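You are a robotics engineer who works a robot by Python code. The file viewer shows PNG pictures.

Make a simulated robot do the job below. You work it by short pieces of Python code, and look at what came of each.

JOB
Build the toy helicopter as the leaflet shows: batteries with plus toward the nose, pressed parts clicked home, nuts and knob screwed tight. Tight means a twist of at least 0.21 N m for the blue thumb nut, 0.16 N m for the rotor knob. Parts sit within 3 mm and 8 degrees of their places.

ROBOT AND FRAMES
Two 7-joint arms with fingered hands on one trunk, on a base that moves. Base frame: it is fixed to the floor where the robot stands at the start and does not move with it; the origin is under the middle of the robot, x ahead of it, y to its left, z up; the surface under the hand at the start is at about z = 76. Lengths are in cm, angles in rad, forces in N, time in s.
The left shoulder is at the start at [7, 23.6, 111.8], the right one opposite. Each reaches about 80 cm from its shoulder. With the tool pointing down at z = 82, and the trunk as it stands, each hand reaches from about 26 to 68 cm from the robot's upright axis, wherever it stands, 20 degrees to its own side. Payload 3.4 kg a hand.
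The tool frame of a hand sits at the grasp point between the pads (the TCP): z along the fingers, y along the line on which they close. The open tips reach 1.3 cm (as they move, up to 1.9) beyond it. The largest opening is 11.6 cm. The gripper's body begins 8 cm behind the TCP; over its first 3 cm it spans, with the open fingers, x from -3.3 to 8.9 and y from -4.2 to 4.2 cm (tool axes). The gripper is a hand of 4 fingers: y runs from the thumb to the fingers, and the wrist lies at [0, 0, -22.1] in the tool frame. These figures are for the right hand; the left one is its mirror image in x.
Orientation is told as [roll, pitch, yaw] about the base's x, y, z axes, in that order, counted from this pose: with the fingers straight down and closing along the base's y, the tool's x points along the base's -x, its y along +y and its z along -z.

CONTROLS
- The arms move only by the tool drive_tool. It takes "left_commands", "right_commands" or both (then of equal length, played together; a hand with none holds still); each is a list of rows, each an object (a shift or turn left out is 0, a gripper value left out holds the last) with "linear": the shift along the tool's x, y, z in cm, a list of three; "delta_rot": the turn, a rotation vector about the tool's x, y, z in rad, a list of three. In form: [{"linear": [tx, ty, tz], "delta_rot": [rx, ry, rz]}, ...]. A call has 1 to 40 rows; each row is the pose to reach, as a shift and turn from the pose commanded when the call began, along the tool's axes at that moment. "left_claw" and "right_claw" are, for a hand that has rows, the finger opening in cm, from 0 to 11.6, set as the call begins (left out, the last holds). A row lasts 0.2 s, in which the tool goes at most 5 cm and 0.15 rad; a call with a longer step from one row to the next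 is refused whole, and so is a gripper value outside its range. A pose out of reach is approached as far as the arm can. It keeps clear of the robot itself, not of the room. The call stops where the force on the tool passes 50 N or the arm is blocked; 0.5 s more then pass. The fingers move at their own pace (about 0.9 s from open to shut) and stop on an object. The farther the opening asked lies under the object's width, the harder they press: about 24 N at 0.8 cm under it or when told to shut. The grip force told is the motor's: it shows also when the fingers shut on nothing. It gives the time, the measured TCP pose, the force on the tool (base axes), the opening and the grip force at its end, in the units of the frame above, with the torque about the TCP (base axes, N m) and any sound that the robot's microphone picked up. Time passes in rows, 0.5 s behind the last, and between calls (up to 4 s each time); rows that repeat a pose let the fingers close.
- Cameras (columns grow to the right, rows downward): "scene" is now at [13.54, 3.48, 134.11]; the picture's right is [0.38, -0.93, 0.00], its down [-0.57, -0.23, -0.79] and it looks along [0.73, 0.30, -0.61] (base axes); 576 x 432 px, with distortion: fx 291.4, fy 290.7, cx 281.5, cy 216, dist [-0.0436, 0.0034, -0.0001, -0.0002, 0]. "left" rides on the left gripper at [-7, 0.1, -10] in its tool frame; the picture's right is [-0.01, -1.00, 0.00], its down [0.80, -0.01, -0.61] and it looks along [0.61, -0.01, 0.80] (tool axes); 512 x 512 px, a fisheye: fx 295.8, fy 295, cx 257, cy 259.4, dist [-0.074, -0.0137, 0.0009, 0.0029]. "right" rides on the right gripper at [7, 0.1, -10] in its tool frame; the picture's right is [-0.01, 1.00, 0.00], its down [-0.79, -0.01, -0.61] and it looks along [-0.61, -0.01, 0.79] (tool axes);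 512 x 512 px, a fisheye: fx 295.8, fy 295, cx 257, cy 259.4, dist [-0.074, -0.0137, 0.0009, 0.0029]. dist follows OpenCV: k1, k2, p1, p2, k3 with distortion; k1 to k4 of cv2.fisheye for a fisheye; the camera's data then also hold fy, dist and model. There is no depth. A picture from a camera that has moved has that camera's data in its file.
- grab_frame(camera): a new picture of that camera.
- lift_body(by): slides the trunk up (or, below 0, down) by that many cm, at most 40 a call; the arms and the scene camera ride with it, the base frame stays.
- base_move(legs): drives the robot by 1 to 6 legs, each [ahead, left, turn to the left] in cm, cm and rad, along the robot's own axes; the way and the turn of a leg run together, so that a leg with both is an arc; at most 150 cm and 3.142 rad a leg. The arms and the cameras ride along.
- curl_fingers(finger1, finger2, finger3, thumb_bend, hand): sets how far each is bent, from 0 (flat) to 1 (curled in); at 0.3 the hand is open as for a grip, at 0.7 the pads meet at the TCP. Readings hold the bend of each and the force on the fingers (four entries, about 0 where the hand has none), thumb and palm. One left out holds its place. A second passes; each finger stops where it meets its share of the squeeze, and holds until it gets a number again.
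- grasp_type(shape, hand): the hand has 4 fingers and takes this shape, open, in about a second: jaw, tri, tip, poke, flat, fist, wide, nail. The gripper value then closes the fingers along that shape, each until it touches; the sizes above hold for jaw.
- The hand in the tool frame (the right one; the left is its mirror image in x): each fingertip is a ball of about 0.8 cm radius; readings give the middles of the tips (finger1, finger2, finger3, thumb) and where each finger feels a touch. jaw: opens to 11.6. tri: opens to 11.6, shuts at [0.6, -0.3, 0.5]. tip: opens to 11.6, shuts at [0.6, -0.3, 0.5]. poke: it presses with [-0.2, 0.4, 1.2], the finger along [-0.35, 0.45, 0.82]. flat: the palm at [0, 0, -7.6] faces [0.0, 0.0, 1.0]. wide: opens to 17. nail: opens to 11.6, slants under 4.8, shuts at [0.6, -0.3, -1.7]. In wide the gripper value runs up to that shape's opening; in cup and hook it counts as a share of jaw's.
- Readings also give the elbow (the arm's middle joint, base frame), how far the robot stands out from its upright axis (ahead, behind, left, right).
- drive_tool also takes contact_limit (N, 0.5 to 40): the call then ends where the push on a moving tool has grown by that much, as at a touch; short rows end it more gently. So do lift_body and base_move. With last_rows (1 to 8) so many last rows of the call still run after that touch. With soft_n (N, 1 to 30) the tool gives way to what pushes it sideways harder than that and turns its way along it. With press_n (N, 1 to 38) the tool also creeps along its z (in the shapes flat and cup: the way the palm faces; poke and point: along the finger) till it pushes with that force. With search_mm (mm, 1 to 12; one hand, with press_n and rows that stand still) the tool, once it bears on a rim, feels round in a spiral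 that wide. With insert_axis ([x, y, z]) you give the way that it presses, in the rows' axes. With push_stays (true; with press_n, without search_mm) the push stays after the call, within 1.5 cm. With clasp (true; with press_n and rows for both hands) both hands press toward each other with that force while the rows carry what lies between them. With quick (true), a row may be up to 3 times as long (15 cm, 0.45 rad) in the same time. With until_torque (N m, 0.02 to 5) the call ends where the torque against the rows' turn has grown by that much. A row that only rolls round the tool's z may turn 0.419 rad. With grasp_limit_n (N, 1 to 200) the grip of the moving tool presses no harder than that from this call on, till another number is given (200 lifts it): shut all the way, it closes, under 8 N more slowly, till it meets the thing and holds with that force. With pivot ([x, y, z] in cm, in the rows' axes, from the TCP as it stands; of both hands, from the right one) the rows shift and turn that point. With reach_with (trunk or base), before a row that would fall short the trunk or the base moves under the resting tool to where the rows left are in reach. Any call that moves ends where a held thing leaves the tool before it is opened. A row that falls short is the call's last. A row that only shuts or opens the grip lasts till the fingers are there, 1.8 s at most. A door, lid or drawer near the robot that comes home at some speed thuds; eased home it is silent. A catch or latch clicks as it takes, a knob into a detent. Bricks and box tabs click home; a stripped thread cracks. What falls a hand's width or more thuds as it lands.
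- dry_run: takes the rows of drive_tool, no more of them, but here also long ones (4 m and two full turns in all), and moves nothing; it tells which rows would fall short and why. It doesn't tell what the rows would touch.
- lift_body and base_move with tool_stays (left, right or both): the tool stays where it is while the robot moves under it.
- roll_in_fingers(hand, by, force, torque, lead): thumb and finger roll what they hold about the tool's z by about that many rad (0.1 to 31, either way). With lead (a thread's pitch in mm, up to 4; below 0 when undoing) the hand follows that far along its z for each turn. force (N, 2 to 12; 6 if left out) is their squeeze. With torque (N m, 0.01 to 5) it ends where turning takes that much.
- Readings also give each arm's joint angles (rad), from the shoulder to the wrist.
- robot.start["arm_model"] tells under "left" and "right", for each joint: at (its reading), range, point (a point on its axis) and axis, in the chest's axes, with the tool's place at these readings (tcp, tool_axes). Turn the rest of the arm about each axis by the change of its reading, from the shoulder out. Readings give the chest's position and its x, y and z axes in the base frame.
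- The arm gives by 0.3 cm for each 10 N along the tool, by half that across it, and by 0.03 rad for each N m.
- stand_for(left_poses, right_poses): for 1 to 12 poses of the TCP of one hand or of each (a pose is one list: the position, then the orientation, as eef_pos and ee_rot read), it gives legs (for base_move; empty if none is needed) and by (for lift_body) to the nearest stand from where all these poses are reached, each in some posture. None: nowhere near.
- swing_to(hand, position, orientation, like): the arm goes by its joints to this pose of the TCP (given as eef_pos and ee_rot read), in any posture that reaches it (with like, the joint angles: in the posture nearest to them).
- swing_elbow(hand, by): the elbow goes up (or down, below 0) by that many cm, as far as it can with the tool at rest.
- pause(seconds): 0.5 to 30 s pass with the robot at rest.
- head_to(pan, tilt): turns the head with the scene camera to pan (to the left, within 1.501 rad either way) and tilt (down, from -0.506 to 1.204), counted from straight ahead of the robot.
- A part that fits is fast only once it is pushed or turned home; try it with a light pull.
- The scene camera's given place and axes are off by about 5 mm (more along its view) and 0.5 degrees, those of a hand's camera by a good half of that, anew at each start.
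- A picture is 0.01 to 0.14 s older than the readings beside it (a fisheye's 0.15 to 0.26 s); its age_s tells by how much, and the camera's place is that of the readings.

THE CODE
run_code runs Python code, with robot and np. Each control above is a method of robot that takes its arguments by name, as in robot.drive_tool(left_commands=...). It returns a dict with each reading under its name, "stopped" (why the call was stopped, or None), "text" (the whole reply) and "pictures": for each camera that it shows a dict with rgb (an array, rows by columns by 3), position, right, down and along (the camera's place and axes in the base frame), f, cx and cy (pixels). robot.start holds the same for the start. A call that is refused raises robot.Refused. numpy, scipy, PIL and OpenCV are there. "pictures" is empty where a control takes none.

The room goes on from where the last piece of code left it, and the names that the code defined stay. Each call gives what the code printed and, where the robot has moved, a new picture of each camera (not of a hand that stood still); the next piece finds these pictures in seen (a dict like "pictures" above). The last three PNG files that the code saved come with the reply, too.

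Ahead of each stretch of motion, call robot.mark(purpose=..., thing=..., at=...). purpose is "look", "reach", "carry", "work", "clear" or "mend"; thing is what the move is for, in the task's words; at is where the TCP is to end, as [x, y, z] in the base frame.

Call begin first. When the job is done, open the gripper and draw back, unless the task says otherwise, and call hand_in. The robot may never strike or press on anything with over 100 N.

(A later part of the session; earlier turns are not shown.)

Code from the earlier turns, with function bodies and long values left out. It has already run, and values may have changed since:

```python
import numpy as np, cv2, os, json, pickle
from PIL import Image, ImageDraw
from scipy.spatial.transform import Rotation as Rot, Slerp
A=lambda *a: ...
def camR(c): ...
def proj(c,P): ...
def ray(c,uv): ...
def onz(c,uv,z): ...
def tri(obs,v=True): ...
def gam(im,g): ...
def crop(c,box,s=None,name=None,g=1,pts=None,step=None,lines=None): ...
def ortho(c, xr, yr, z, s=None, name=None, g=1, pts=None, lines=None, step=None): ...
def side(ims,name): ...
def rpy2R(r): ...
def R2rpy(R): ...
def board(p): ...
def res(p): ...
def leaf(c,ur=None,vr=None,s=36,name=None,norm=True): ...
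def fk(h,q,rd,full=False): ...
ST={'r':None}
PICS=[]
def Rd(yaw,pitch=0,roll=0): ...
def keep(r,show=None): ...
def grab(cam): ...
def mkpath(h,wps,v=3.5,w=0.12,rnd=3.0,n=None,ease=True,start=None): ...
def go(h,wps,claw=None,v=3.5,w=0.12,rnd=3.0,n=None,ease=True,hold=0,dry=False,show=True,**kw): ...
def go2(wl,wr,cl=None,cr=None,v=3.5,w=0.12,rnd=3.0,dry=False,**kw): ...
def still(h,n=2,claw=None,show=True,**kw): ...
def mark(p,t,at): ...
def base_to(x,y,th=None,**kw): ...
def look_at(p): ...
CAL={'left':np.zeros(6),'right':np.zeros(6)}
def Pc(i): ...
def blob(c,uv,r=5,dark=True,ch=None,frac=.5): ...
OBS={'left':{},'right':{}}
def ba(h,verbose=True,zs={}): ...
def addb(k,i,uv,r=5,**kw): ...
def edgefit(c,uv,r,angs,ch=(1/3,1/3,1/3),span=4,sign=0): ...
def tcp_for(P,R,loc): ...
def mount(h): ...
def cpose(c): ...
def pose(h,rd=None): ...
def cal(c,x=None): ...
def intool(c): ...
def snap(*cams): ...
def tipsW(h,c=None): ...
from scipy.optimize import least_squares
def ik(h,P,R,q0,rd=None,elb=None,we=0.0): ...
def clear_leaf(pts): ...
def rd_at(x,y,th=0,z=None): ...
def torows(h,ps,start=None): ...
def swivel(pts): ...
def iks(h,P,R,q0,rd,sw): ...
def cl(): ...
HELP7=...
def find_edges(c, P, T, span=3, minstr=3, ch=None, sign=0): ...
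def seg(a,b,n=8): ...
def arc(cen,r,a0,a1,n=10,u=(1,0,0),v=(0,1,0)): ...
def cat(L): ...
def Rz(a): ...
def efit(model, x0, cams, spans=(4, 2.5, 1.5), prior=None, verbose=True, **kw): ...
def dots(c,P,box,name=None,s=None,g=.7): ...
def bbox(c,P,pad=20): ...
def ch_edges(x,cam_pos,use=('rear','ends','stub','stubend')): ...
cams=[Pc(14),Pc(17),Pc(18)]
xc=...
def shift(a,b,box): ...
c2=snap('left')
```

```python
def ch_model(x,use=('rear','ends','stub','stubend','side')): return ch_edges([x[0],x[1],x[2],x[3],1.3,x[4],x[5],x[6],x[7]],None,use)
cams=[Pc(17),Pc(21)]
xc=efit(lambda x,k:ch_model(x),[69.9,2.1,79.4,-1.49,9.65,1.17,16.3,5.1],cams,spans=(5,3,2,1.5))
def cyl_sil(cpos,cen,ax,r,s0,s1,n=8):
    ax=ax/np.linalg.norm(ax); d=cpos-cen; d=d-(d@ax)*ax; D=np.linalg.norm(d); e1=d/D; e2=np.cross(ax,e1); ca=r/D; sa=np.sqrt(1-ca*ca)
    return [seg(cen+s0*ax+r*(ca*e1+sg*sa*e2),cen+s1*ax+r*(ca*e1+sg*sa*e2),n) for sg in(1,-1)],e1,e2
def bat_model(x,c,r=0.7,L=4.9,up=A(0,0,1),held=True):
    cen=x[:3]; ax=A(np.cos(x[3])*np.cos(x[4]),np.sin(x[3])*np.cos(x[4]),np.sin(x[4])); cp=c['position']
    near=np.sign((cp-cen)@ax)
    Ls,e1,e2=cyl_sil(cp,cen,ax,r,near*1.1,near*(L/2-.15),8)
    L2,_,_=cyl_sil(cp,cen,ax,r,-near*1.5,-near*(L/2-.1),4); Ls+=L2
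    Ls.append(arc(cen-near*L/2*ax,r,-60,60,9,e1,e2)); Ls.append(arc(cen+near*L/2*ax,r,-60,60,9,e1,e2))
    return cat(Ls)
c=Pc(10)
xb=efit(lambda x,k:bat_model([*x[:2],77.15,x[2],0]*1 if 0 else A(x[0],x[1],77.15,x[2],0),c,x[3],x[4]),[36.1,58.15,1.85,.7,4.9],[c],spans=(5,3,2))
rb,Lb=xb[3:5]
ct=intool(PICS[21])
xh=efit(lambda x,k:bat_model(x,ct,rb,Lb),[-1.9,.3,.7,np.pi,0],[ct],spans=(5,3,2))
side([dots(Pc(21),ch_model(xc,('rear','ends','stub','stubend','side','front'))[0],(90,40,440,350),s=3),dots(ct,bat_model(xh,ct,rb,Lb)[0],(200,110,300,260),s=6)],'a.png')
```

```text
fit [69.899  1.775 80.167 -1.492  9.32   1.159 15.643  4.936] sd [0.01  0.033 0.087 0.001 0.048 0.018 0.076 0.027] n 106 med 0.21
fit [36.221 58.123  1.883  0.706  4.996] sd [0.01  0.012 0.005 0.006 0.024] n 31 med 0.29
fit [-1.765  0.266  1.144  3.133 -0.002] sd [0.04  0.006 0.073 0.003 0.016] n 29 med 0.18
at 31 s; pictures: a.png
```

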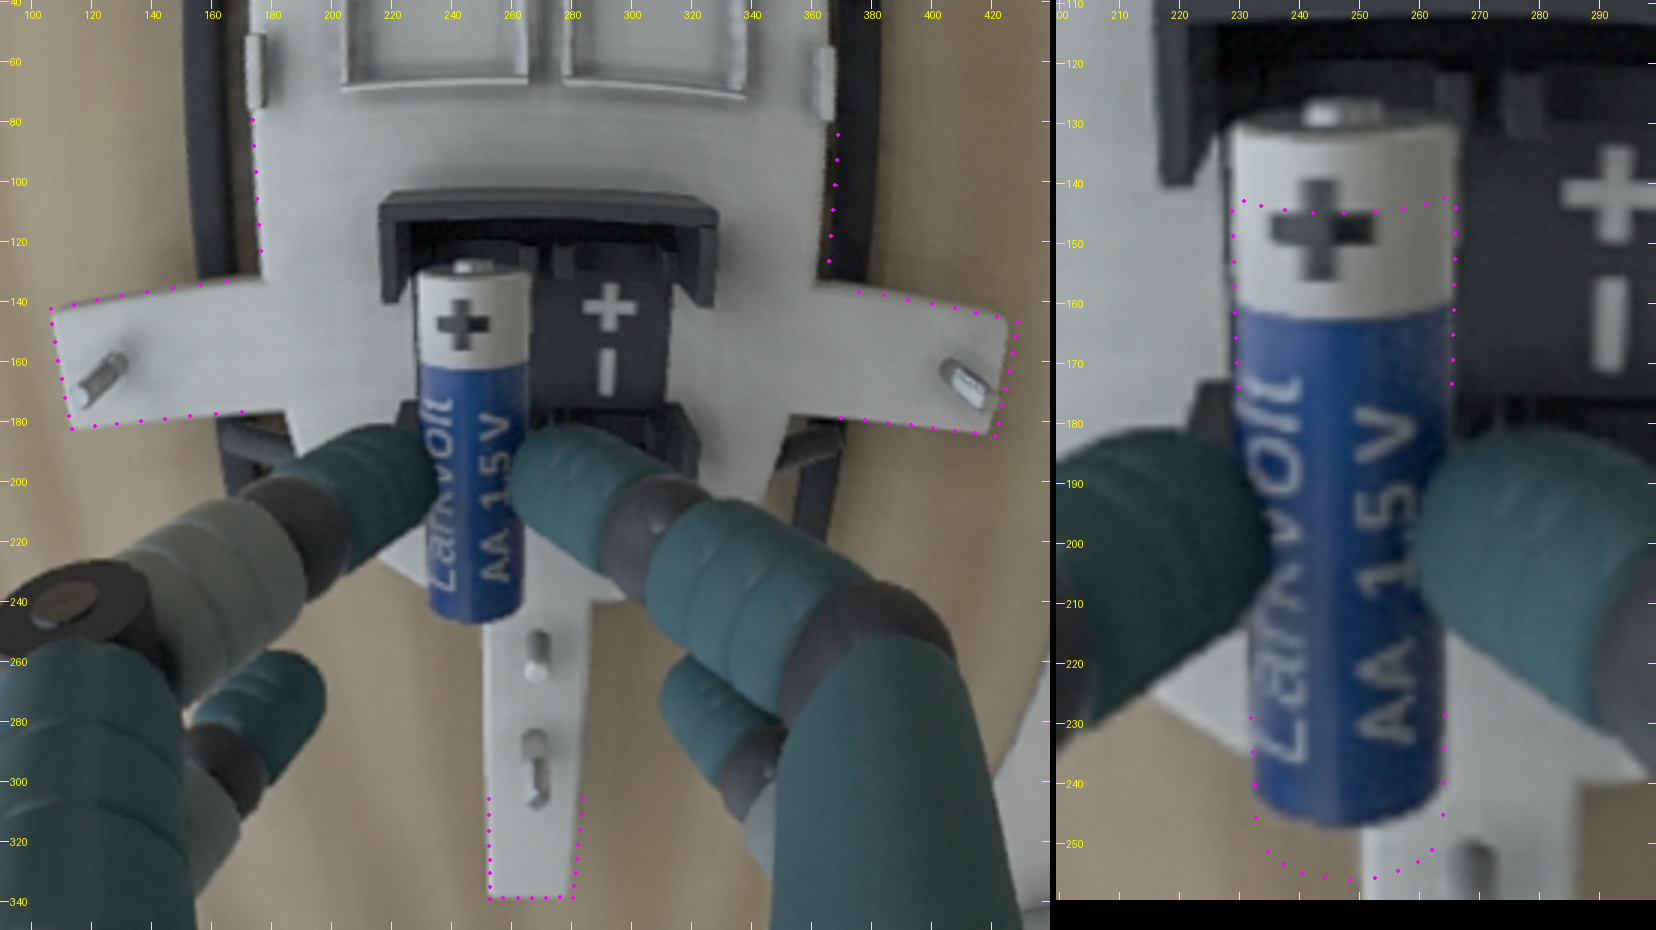

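```python
def pert(c,e):
    d=dict(c); d['position']=c['position']+e[:3]; C=Rot.from_rotvec(e[3:]).as_matrix()@camR(c); d['right'],d['down'],d['along']=C.T; return d
# corner points in chassis frame, picked by eye then refined
def sub(i,uv,w=3):
    g=cv2.cvtColor(PICS[i]['rgb'],cv2.COLOR_RGB2GRAY).astype(np.float32)
    return cv2.cornerSubPix(g,A([uv]).astype(np.float32).reshape(1,1,2),(w,w),(-1,-1),(3,30,.01)).reshape(2).astype(float)
for i in (17,21):
    c=Pc(i); xi=efit(lambda x,k:ch_model([x[0],x[1],79.4,x[2],x[3],x[4],x[5],x[6]]),[69.85,2.15,-1.49,9.7,1.17,16.3,5.1],[c],spans=(6,4,2,1.5))
    dots(c,ch_model([xi[0],xi[1],79.4,*xi[2:]],('rear','ends','stub','stubend','side','front'))[0],(90,40,440,350),s=3,name='%d.png'%i)
print(CAL)
```

```text
fit [69.853  1.978 -1.491  9.682  1.181 16.227  5.108] sd [0.008 0.014 0.001 0.015 0.015 0.036 0.012] n 61 med 0.14
fit [69.954  2.094 -1.491  9.683  1.149 16.354  5.085] sd [0.007 0.009 0.001 0.014 0.011 0.036 0.009] n 61 med 0.08
{'left': array([-0.232, -0.01 ,  0.074, -0.011,  0.006, -0.002]), 'right': array([0., 0., 0., 0., 0., 0.])}
at 31 s; pictures: 17.png, 21.png
```

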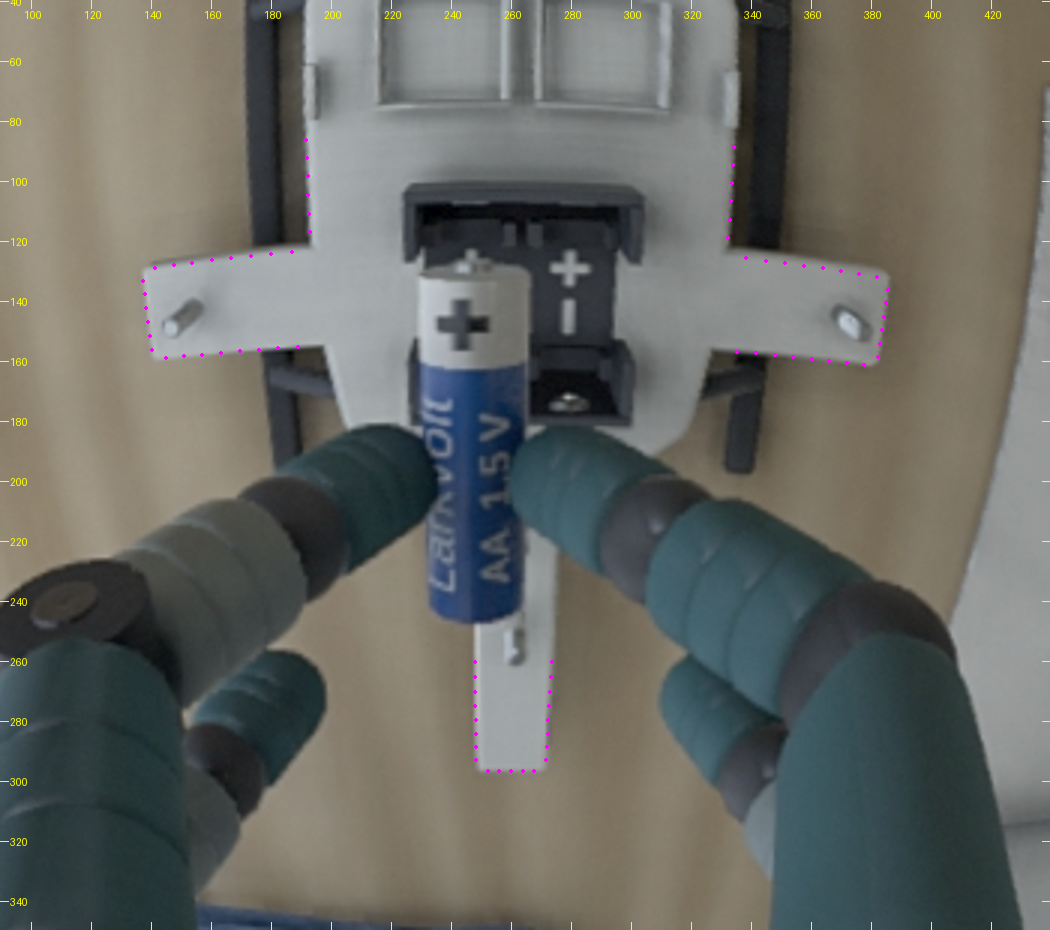

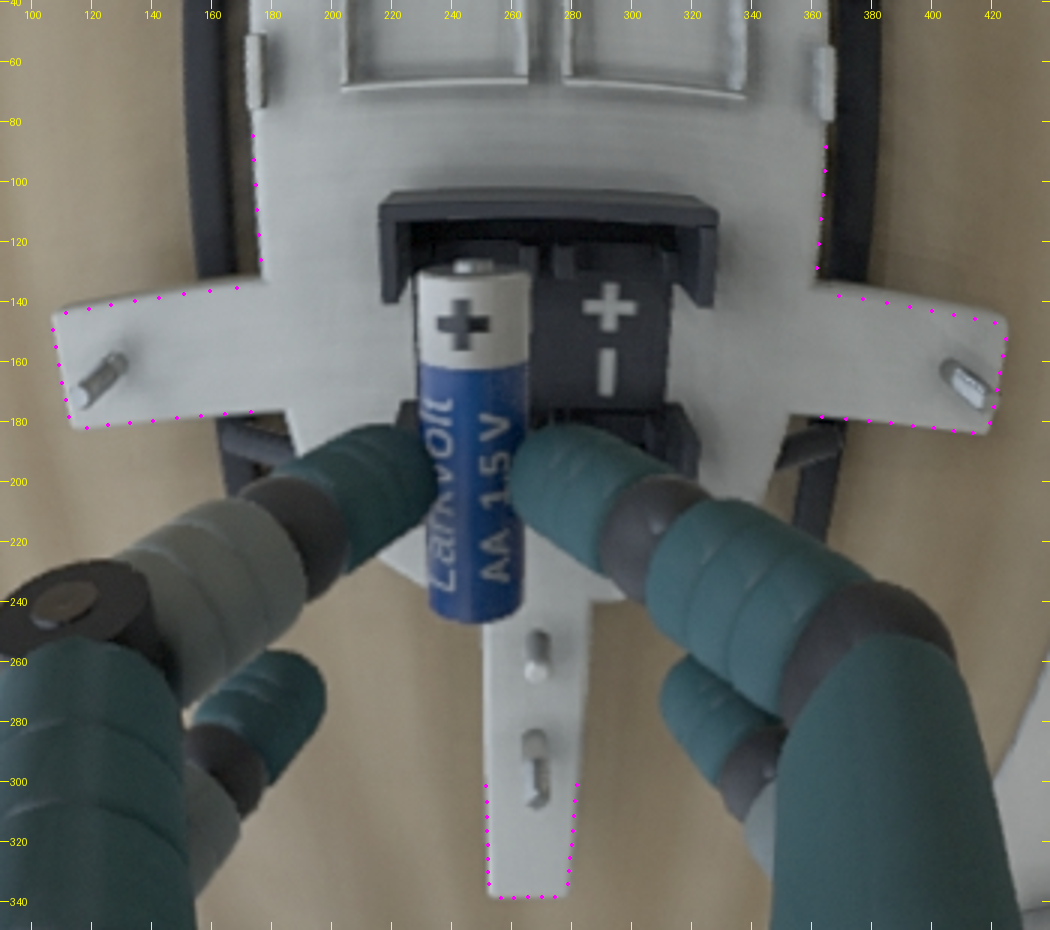

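```python
HELP8 = r'''
CH=dict(x=A(69.9,2.04,79.4,-1.491))
DIM=[9.68,1.16,16.3,5.1]
def chW(p,x=None):
    x=CH['x'] if x is None else x; return x[:3]+A(p)@Rz(x[3]).T
def inframe(c,o,R):
    d=dict(c); d['position']=R.T@(c['position']-o); d['right'],d['down'],d['along']=(R.T@camR(c)).T; return d
def chfit(c,use=('rear','ends','stub','stubend','side'),spans=(6,4,2,1.5),x0=None,verbose=True):
    x0=CH['x'] if x0 is None else x0
    return efit(lambda x,k:ch_edges([*x,1.3,*DIM],None,use),x0,[c],spans=spans,prior=[1,1,.1,.1],verbose=verbose)
def chcam(c,x): return inframe(c,x[:3],Rz(x[3]))
'''
open('help8.py','w').write(HELP8); exec(HELP8)
x17=chfit(Pc(17)); x21=chfit(Pc(21)); k17=chcam(Pc(17),x17); k21=chcam(Pc(21),x21)
for k,uv in ((k17,(279,128.5)),(k21,(292,142))):
    q=blob(k,uv,9,dark=False); print(q,onz(k,q,0.05),onz(k,q,0.2))
a=ortho(k17,(-4,4),(-4,4),1.9,s=90,g=.5); b=ortho(k21,(-4,4),(-4,4),1.9,s=90,g=.5); side([a,b],'a.png')
a=ortho(k17,(-4,4),(-4,4),0.1,s=90,g=.5); b=ortho(k21,(-4,4),(-4,4),0.1,s=90,g=.5); side([a,b],'b.png')
xh=efit(lambda x,k:bat_model(x,ct,.703,4.97),[-2.2,.27,1.0,np.pi,0],[ct],spans=(8,5,3,2))
dots(ct,bat_model(xh,ct,.703,4.97)[0],(200,110,300,260),'c.png',s=5)
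```

```text
fit [69.853  1.971 79.399 -1.49 ] sd [0.009 0.017 0.027 0.001] n 65 med 0.22
fit [69.953  2.098 79.395 -1.491] sd [0.008 0.012 0.018 0.001] n 65 med 0.14
[279.5   129.133] [ 0.68  -1.206  0.05 ] [ 0.712 -1.193  0.2  ]
[292.824 142.146] [ 0.676 -1.208  0.05 ] [ 0.716 -1.189  0.2  ]
fit [-2.254  0.27   1.127  3.134  0.023] sd [0.031 0.005 0.064 0.003 0.015] n 42 med 0.17
at 31 s; pictures: a.png, b.png, c.png
```

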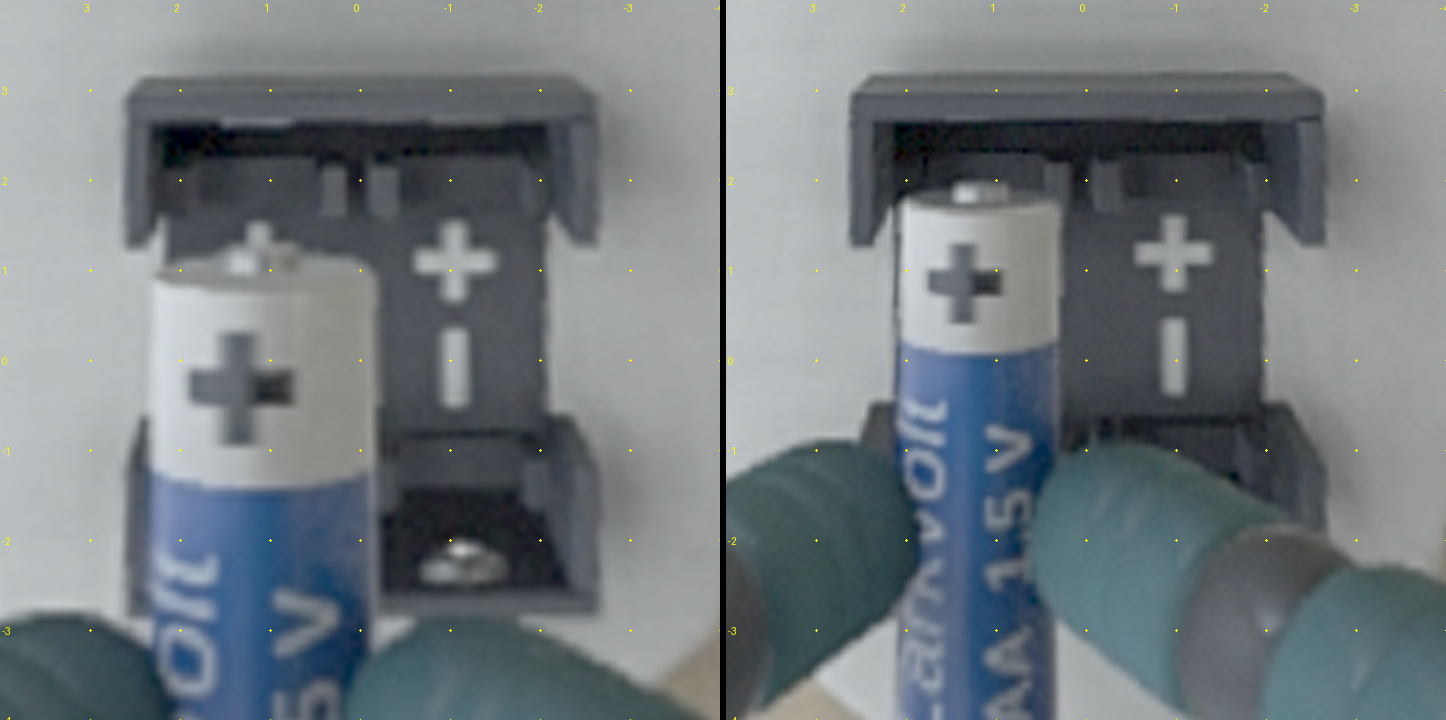

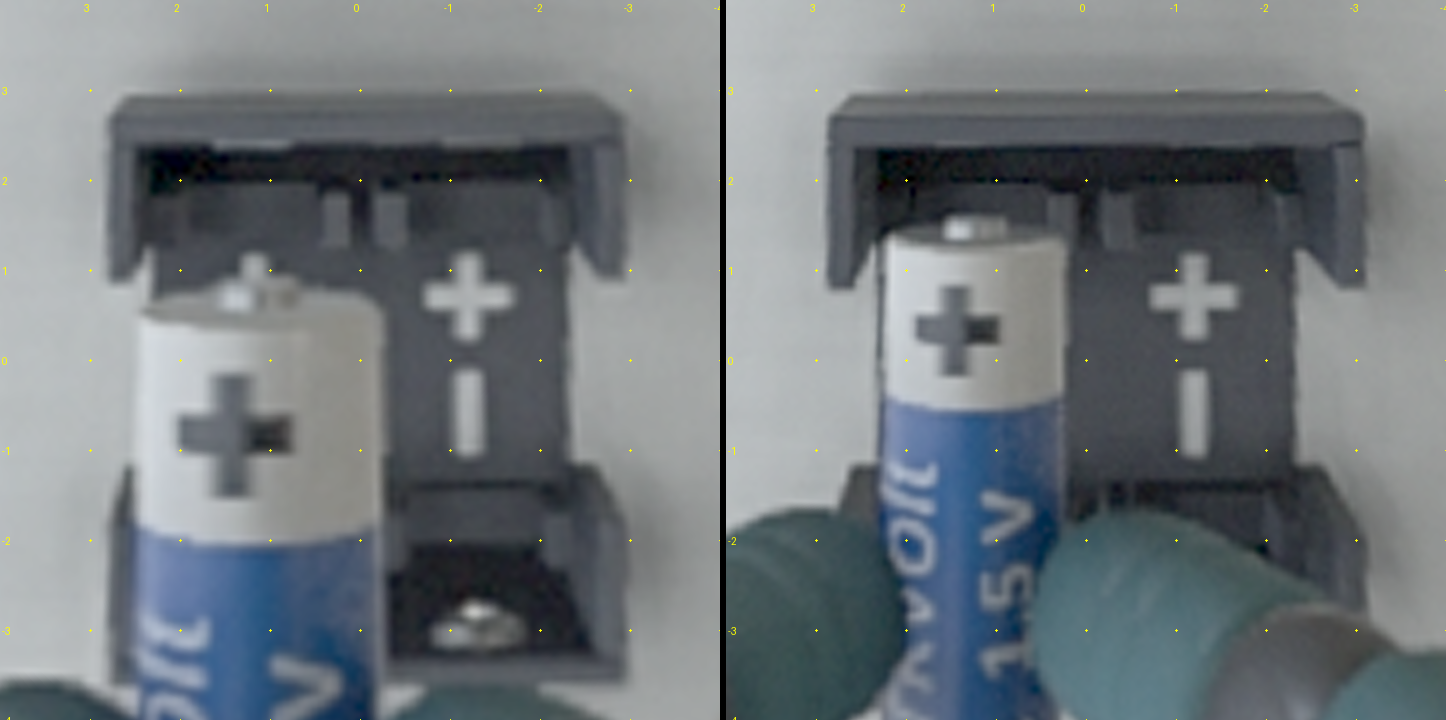

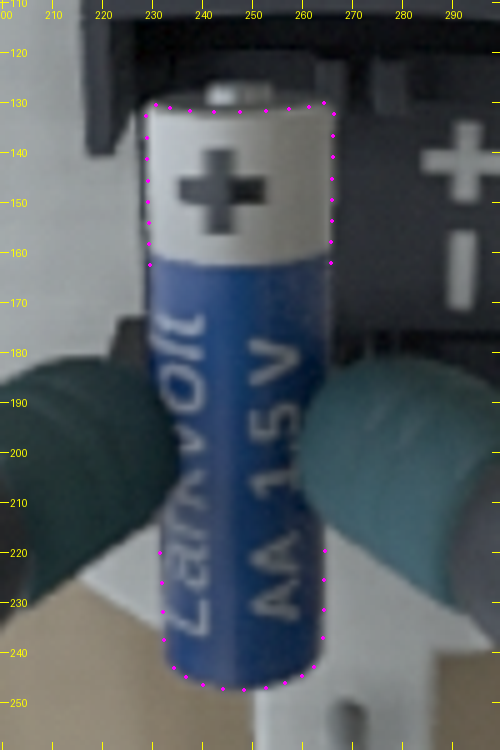

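```python
def place_target(c,xch,loc,tgt,dyaw=0):
    # TCP pose that puts tool point loc at chassis point tgt, measured relative to picture c
    p,Rr=cpose(c); yaw=R2rpy(Rr)[2]+dyaw; Rn=Rd(yaw)
    return chW(tgt,xch)-Rn@A(loc),Rn
def axis_yaw(c,ax_tool): 
    v=cpose(c)[1]@A(ax_tool); return np.arctan2(v[1],v[0])
wrap=lambda a:(a+np.pi)%(2*np.pi)-np.pi
c=Pc(21); dy=wrap(x21[3]-axis_yaw(c,(np.cos(xh[3]),np.sin(xh[3]),0))); print(dy)
P,Rn=place_target(c,x21,xh[:3],(0.0,1.2,3.0),dy); print(P)
go('left',[(P,Rn)],n=4,hold=2)
c=snap('left'); ct=intool(c); xx=chfit(c,use=('rear','ends','stub','stubend','side'))
xh=efit(lambda x,k:bat_model(x,ct,.703,4.97),xh,[ct],spans=(4,3,2))
p,Rr=cpose(c); print('battery in chassis frame',Rz(xx[3]).T@(p+Rr@xh[:3]-xx[:3]),wrap(xx[3]-axis_yaw(c,(np.cos(xh[3]),np.sin(xh[3]),0))),cl())
crop(c,(170,80,370,280),name='a.png',g=.6)
```

```text
0.008432279862065961
[70.717  4.422 83.522]
t 32.7 stopped: None | base [21.04, -2.56, -0.008] chest z 129.78 | pics []
  left [70.6, 4.41, 83.39] [0.002, 0.007, -1.497] F [0.1, 0.1, -0.3] T [-0.01, 0.0, -0.01] w 0.99 gf 3.5 ff [3.4, 0.0, 0.1, 0.1, 3.5, 0.1] fingers
    tips [[-1.87, 1.5, 0.54], [1.91, 3.37, 0.5], [1.93, -3.38, 0.45], [-1.92, -1.0, 0.54]] q [0.904, 0.281, -1.328, 1.18, -2.183, 1.363, -2.178] elb [49.7, 25.87, 113.44]
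  > left_mean force: [-0.13, 0.45, -0.64]
  > left_touch: [[-1.8, 0.91, 0.68], -, -, [-1.82, -0.35, 0.72]]
  > right_mean force: [-0.42, -0.26, 0.28]
  > left joints allow a turn about the tool's z of: [0.873, -5.411]
pic left 22 pose [70.684  4.368 83.524] [ 0.     0.004 -1.498]
fit [69.893  2.022 79.307 -1.491] sd [0.007 0.012 0.018 0.001] n 65 med 0.15
fit [-2.273  0.267  1.096  3.133  0.018] sd [0.032 0.006 0.068 0.003 0.015] n 40 med 0.13
battery in chassis frame [-0.005  1.228  3.111] -0.001881791707870839 11.2
at 33 s; pictures: scene, left, a.png
```

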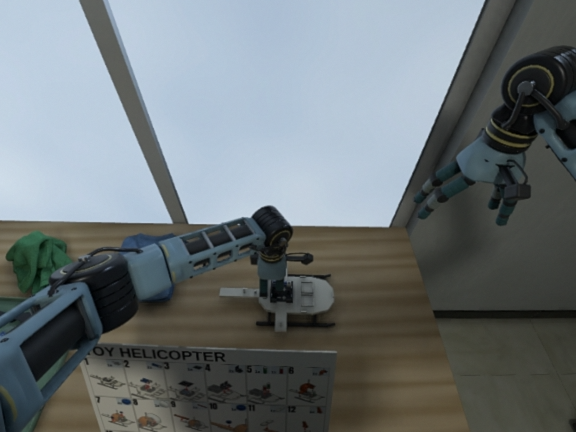

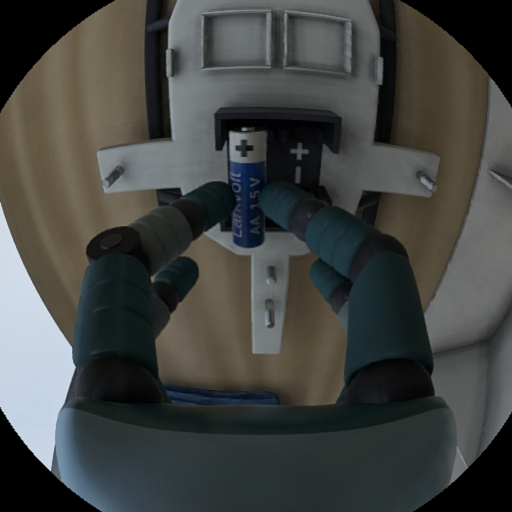

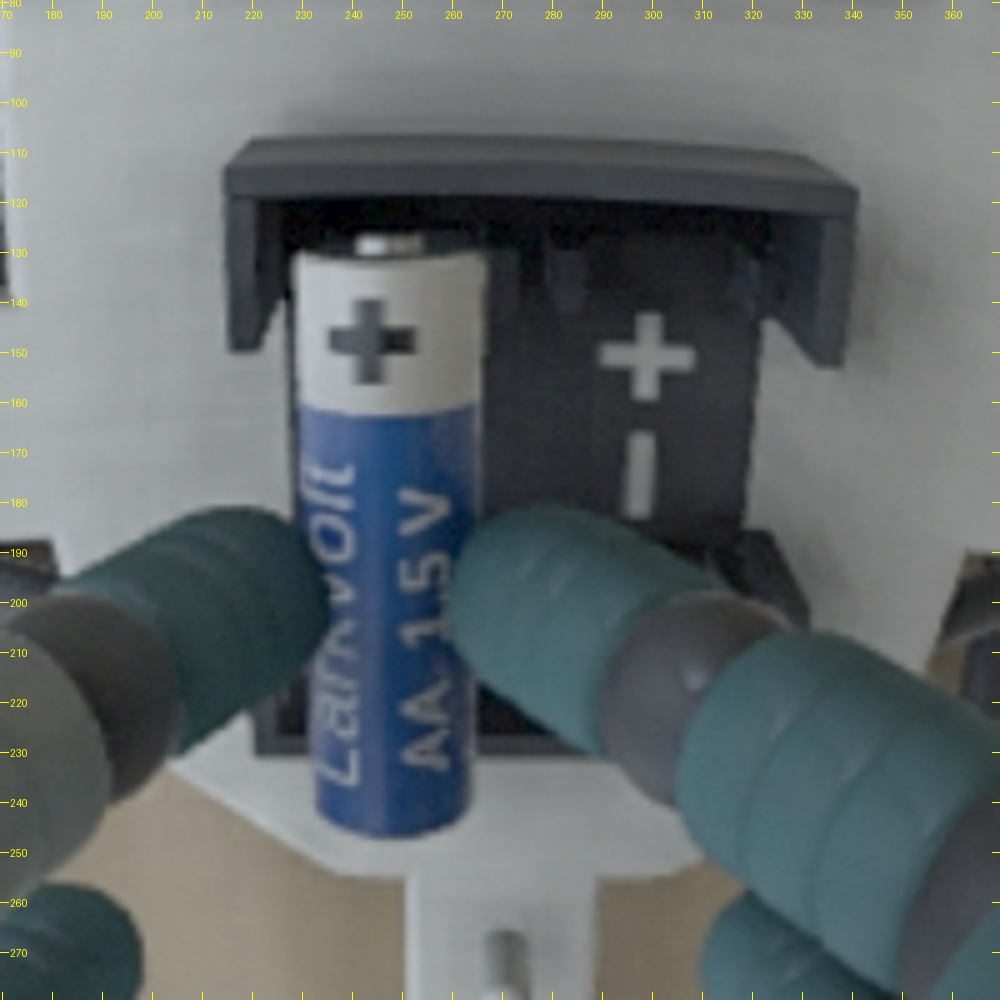

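```python
def rel(h,d,n=None,v=0.5,hold=2,**kw):
    p,Rr=pose(h); return go(h,[(p+A(d),Rr)],n=n,v=v,ease=False,hold=hold,**kw)
def batrep():
    global xh,xx,c
    c=snap('left'); ct=intool(c); xx=chfit(c)
    xh=efit(lambda x,k:bat_model(x,ct,.703,4.97),xh,[ct],spans=(6,4,3,2))
    p,Rr=cpose(c); print('battery in chassis frame',Rz(xx[3]).T@(p+Rr@xh[:3]-xx[:3]),wrap(xx[3]-axis_yaw(c,(np.cos(xh[3]),np.sin(xh[3]),0))),cl())
    crop(c,(170,80,370,280),name='a.png',g=.6)
rel('left',(-0.02,0,-2.2),v=0.35,contact_limit=4)
batrep()
```

```text
t 34.7 stopped: stopped in row 8 (left hand): the force on the tool changed by as much as was asked; the commanded pose now lies on the row's line, as far along as the tool got | base [21.04, -2.56, -0.008] chest z 129.77 | pics []
  left [70.66, 4.66, 81.9] [0.002, 0.005, -1.497] F [-0.8, -0.4, -0.5] T [0.02, -0.02, -0.01] w 0.97 gf 3.9 ff [3.2, 0.0, 0.0, 0.0, 3.8, 0.0] fingers
    tips [[-1.84, 1.55, 0.49], [1.91, 3.37, 0.5], [1.93, -3.38, 0.45], [-1.92, -1.0, 0.54]] q [0.89, 0.258, -1.34, 1.122, -2.189, 1.321, -2.199] elb [49.58, 25.21, 112.87]
  > left_touch: [[-1.9, 0.95, 0.85], -, -, [-1.94, -0.42, 0.76]]
  > left joints allow a turn about the tool's z of: [0.873, -5.411]
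  > stopped in row 8 (left hand): the force on the tool changed by as much as was asked; the commanded pose now lies on the row's line, as far along as the tool got
pic left 23 pose [70.743  4.232 81.713] [ 0.003  0.001 -1.5  ]
fit [69.943  1.905 79.203 -1.491] sd [0.008 0.012 0.016 0.001] n 62 med 0.17
fit [-2.295  0.231  0.974  3.117 -0.107] sd [0.032 0.006 0.064 0.003 0.011] n 41 med 0.2
battery in chassis frame [0.039 1.197 1.534] -0.015494696248467665 10.6
at 35 s; pictures: scene, left, a.png
```

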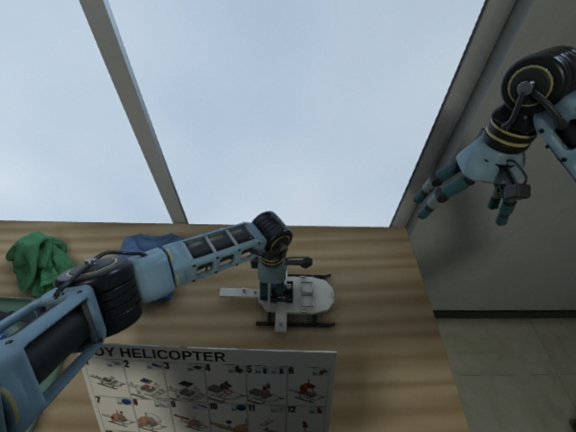

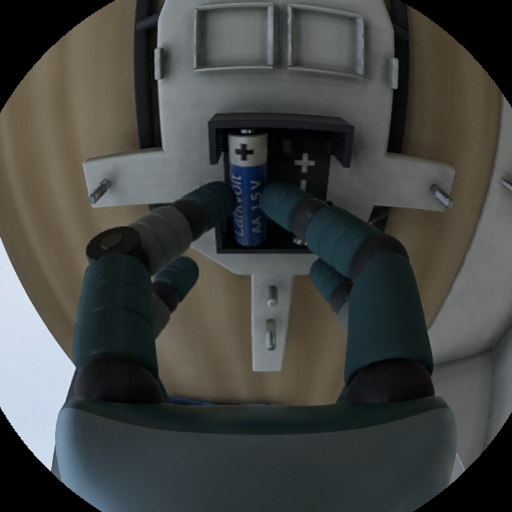

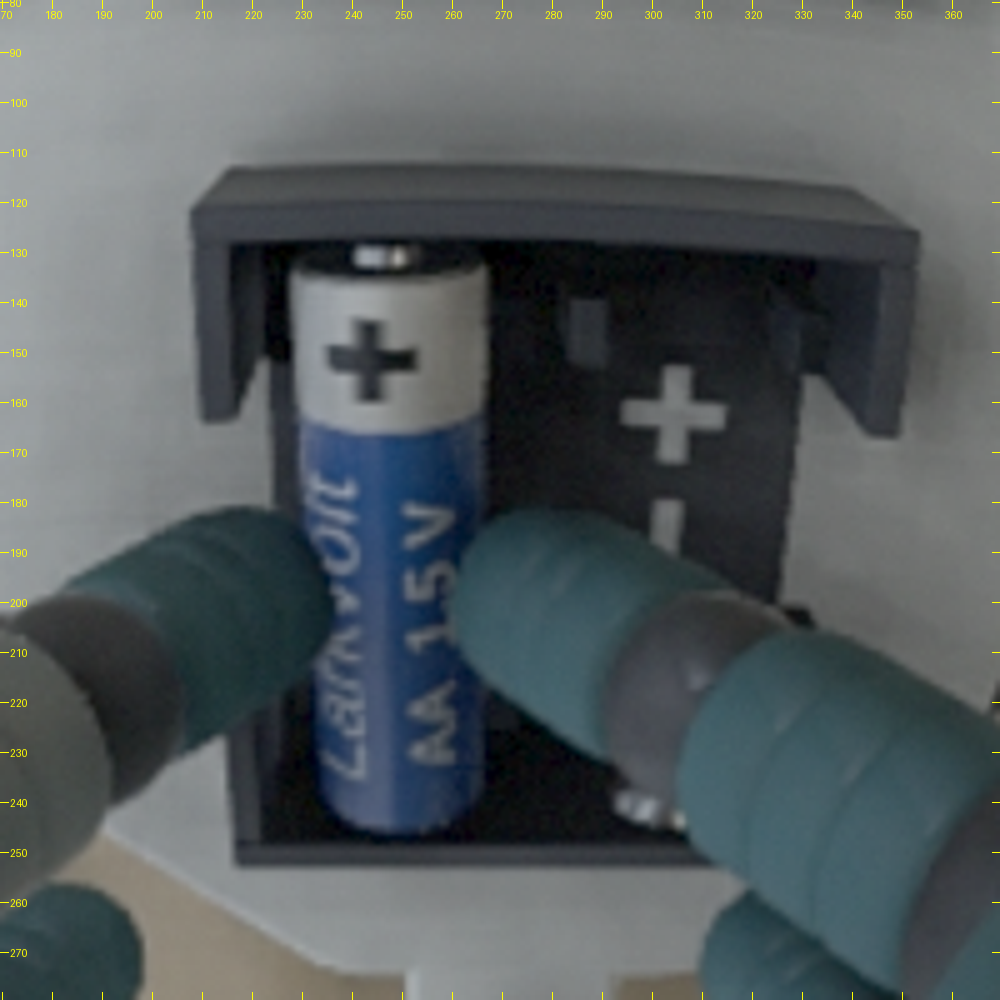

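```python
mark('work','first battery',pose('left')[0]-A(0,0,.4))
still('left',n=5,press_n=8)
batrep()
```

```text
t 36.4 stopped: None | base [21.04, -2.56, -0.008] chest z 129.77 | pics []
  left [70.61, 4.49, 81.63] [0.003, 0.0, -1.497] F [-2.0, 0.0, 6.9] T [-0.14, -0.04, 0.01] w 0.88 gf 6.3 ff [5.7, 0.0, 0.0, 0.1, 7.3, 0.0] fingers
    tips [[-1.89, 1.38, 0.5], [1.91, 3.37, 0.5], [1.93, -3.38, 0.45], [-1.92, -1.0, 0.54]] q [0.888, 0.253, -1.342, 1.105, -2.185, 1.311, -2.208] elb [49.67, 25.01, 113.36]
  > left_mean force: [-0.79, 1.17, 5.41]
  > left_touch: [[-1.8, 0.82, 0.64], -, -, [-1.88, -0.55, 0.75]]
  > right_mean force: [-0.21, 0.06, -0.04]
  > left joints allow a turn about the tool's z of: [0.873, -5.411]
pic left 24 pose [70.674  4.178 81.563] [ 0.006 -0.003 -1.498]
fit [69.862  1.885 79.226 -1.489] sd [0.009 0.012 0.016 0.001] n 63 med 0.2
fit [-2.214  0.205  1.047  3.112 -0.109] sd [0.035 0.007 0.068 0.004 0.012] n 41 med 0.25
battery in chassis frame [-0.001  1.188  1.298] -0.020836720035021017 10.5
at 36 s; pictures: scene, a.png
```

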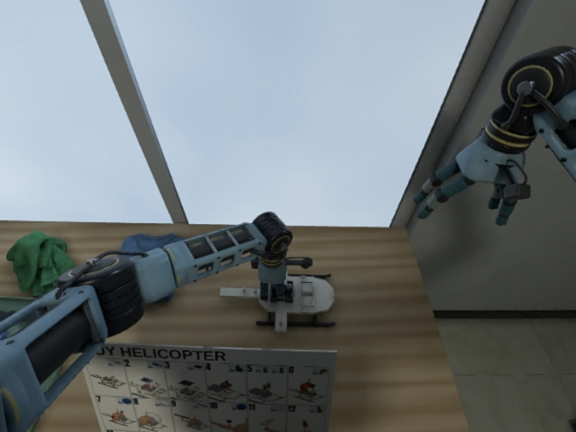

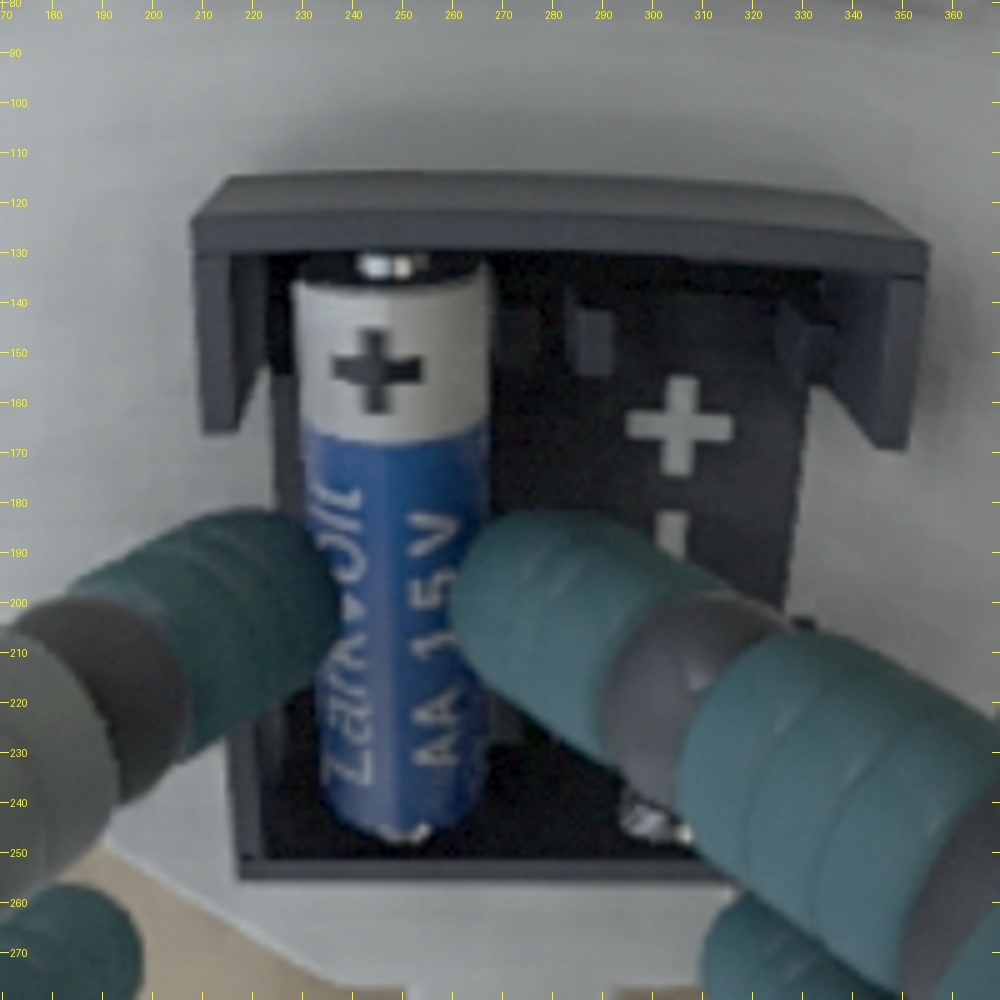

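```python
r=still('left',n=6,press_n=15)
batrep()
cr=snap('right'); crop(cr,(400,90,480,160),name='b.png',g=.6)
```

```text
t 38.0 stopped: None | base [21.04, -2.56, -0.008] chest z 129.74 | pics []
  left [70.6, 4.43, 81.26] [0.007, -0.003, -1.497] F [-1.4, 2.7, 12.2] T [-0.2, -0.02, -0.04] w 0.92 gf 8.3 ff [7.5, 0.1, 0.0, 0.0, 8.7, 0.0] fingers
    tips [[-1.89, 1.38, 0.5], [1.91, 3.37, 0.5], [1.93, -3.38, 0.45], [-1.82, -1.0, 0.54]] q [0.887, 0.246, -1.344, 1.087, -2.185, 1.297, -2.215] elb [49.8, 24.97, 113.28]
  > left_mean force: [-1.5, 1.43, 10.11]
  > left_touch: [[-1.96, 0.96, 0.62], -, -, [-1.83, -0.53, 0.61]]
  > right_mean force: [-0.12, -0.01, 0.09]
  > left joints allow a turn about the tool's z of: [0.873, -5.411]
  > heard: snap
pic left 25 pose [70.866  4.192 81.311] [ 0.005 -0.005 -1.5  ]
fit [70.02   1.93  79.25  -1.493] sd [0.008 0.014 0.019 0.001] n 63 med 0.17
fit [-2.187  0.192  0.892  3.121 -0.051] sd [0.037 0.007 0.074 0.003 0.014] n 42 med 0.22
battery in chassis frame [0.003 1.2   1.18 ] -0.013077566101369786 10.4
pic right 26 pose [ 71.679 -28.53  114.055] [ 0.001  0.    -0.004]
at 38 s; pictures: scene, left, a.png, b.png
```

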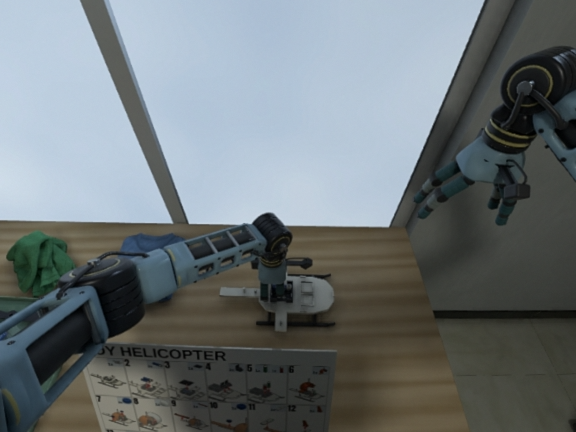

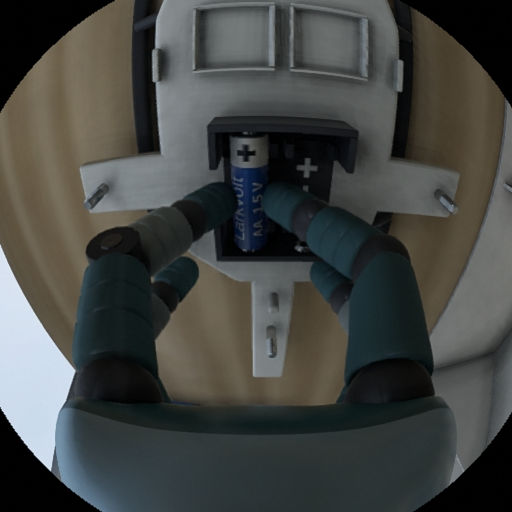

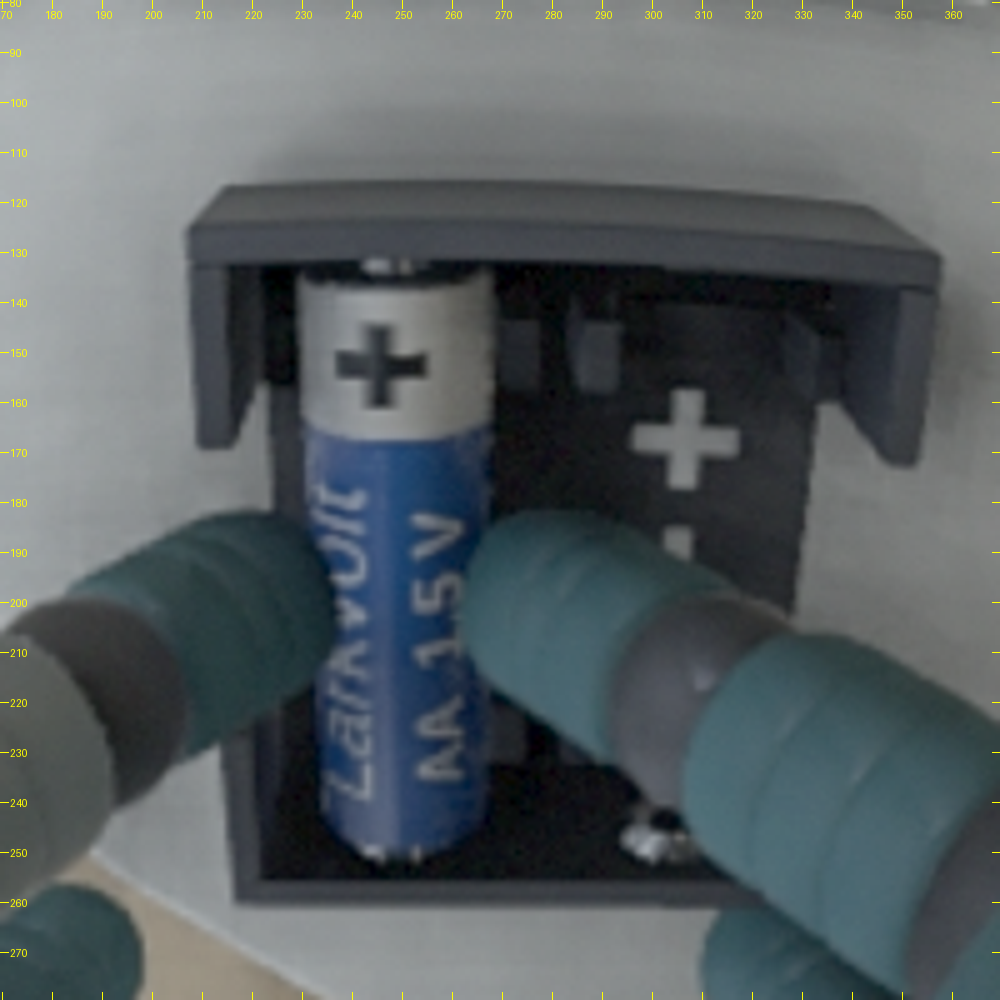

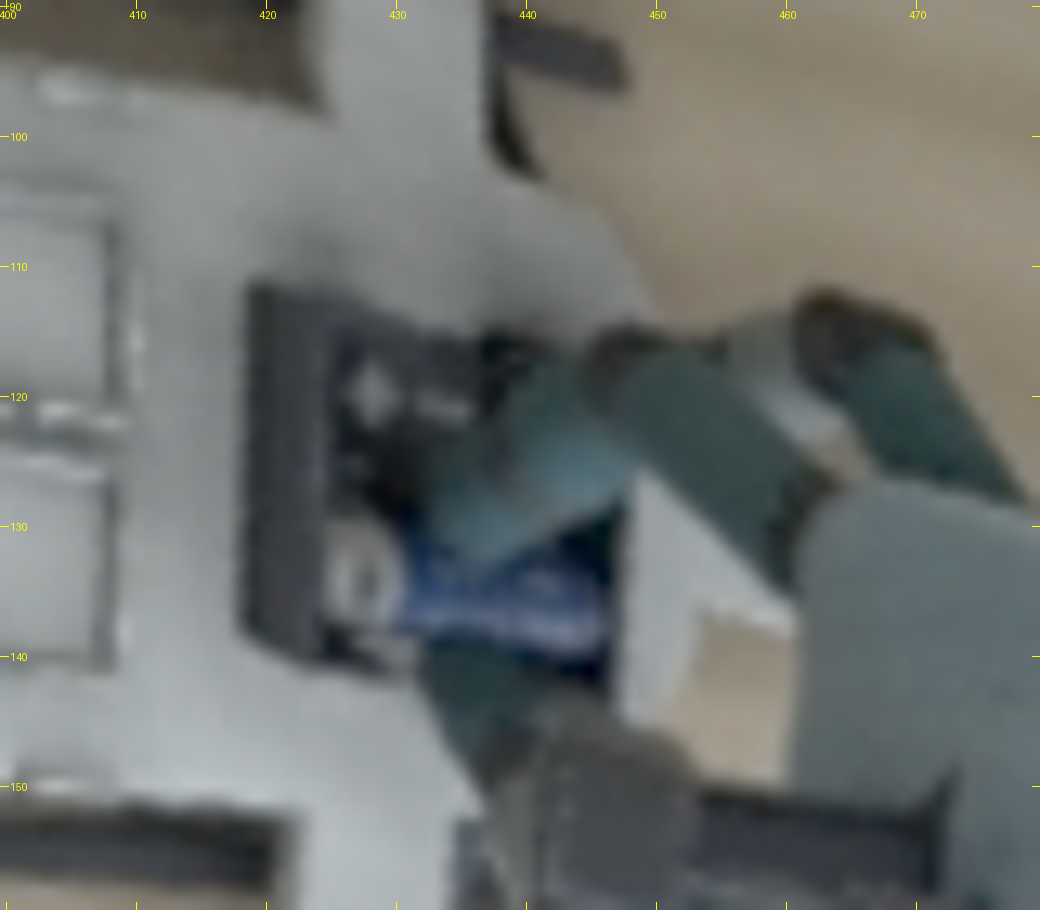

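```python
def both(h):
    p1,R1=pose(h); p2,R2_=pose(h,ST['r']); return (p1+p2)/2,Rot.from_matrix(A([R1,R2_])).mean().as_matrix()
mark('clear','first battery',pose('left')[0]+A(0,0,4))
rel('left',(0,0,0.5),n=2,hold=0,claw=2.7)
p,Rr=pose('left')
mark('reach','second battery',[48,72.6,78])
Rb=Rd(-0.30)
W=[(p+A(0,0,5),Rr),((69,14,94),Rd(-1.35)),((62,40,96),Rd(-0.7)),((48,55.6,88),Rb)]
r=go('left',W,dry=True,v=4,rnd=5)
if 'every row' in r['text']:
    go('left',W,v=4,rnd=4)
    base_to(21,14.5,0)
```

```text
t 39.1 stopped: None | base [21.04, -2.56, -0.008] chest z 129.81 | pics []
  left [70.59, 4.45, 81.28] [0.004, 0.003, -1.497] F [-0.9, 0.2, 0.0] T [0.02, 0.03, -0.02] w 2.39 gf 0.1 ff [0.1, 0.0, 0.0, 0.1, 0.1, 0.0] tip
    tips [[-1.92, 1.93, 0.44], [1.91, 2.71, 0.46], [1.88, -2.69, 0.56], [-1.79, -1.77, 0.66]] q [0.888, 0.248, -1.347, 1.096, -2.189, 1.306, -2.206] elb [49.8, 24.97, 113.28]
  > left joints allow a turn about the tool's z of: [0.873, -5.411]
dry 19 every row is in reach
left fingertips at the last pose, as now bent (base frame): [[50.3, 57.1, 87.3], [46.9, 58.9, 87.3], [45.3, 53.8, 87.3], [49.1, 53.5, 87.3]]
t 44.2 stopped: None | base [21.04, -2.56, -0.008] chest z 129.74 | pics []
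  left [48.01, 55.86, 87.93] [0.0, 0.002, -0.301] F [-0.6, -1.2, 0.3] T [0.01, 0.0, -0.02] w 2.8 gf 0.1 ff [0.1, 0.0, 0.1, 0.0, 0.1, 0.0] tip
    tips [[-1.88, 2.29, 0.59], [1.9, 2.01, 0.51], [1.99, -2.2, 0.51], [-1.77, -2.21, 0.36]] q [0.473, 1.756, -1.319, 1.595, -1.353, 0.74, -2.098] elb [28.13, 48.39, 132.14]
  > left joints allow a turn about the tool's z of: [0.873, -5.061]
t 46.3 stopped: None | base [20.99, 13.93, 0.003] chest z 129.79 | pics []
  left [47.24, 72.88, 87.96] [-0.003, 0.0, -0.293] F [0.8, -0.5, -0.9] T [0.01, 0.0, 0.04] w 2.8 gf 0.1 ff [0.1, 0.0, 0.1, 0.1, 0.0, 0.0] tip
    tips [[-1.88, 2.29, 0.59], [1.9, 2.01, 0.51], [1.99, -2.2, 0.51], [-1.77, -2.21, 0.36]] q [0.473, 1.758, -1.319, 1.599, -1.354, 0.74, -2.096] elb [27.19, 65.34, 132.39]
  right [71.95, -10.84, 113.87] [-0.002, 0.001, 0.003] F [0.1, 0.3, 0.9] T [-0.02, 0.01, 0.01] w 11.61 gf 0.1 ff [0.0, 0.1, 0.0, 0.0, 0.0, 0.1] jaw
    tips [[1.86, 6.54, 0.47], [-1.92, 6.6, 0.54], [-1.94, -6.53, 0.49], [2.01, -6.66, 0.44]] q [1.199, 0.763, -0.86, 1.613, -1.847, 2.014, 2.262] elb [48.37, -26.66, 123.76]
at 46 s; pictures: scene, right, left
```

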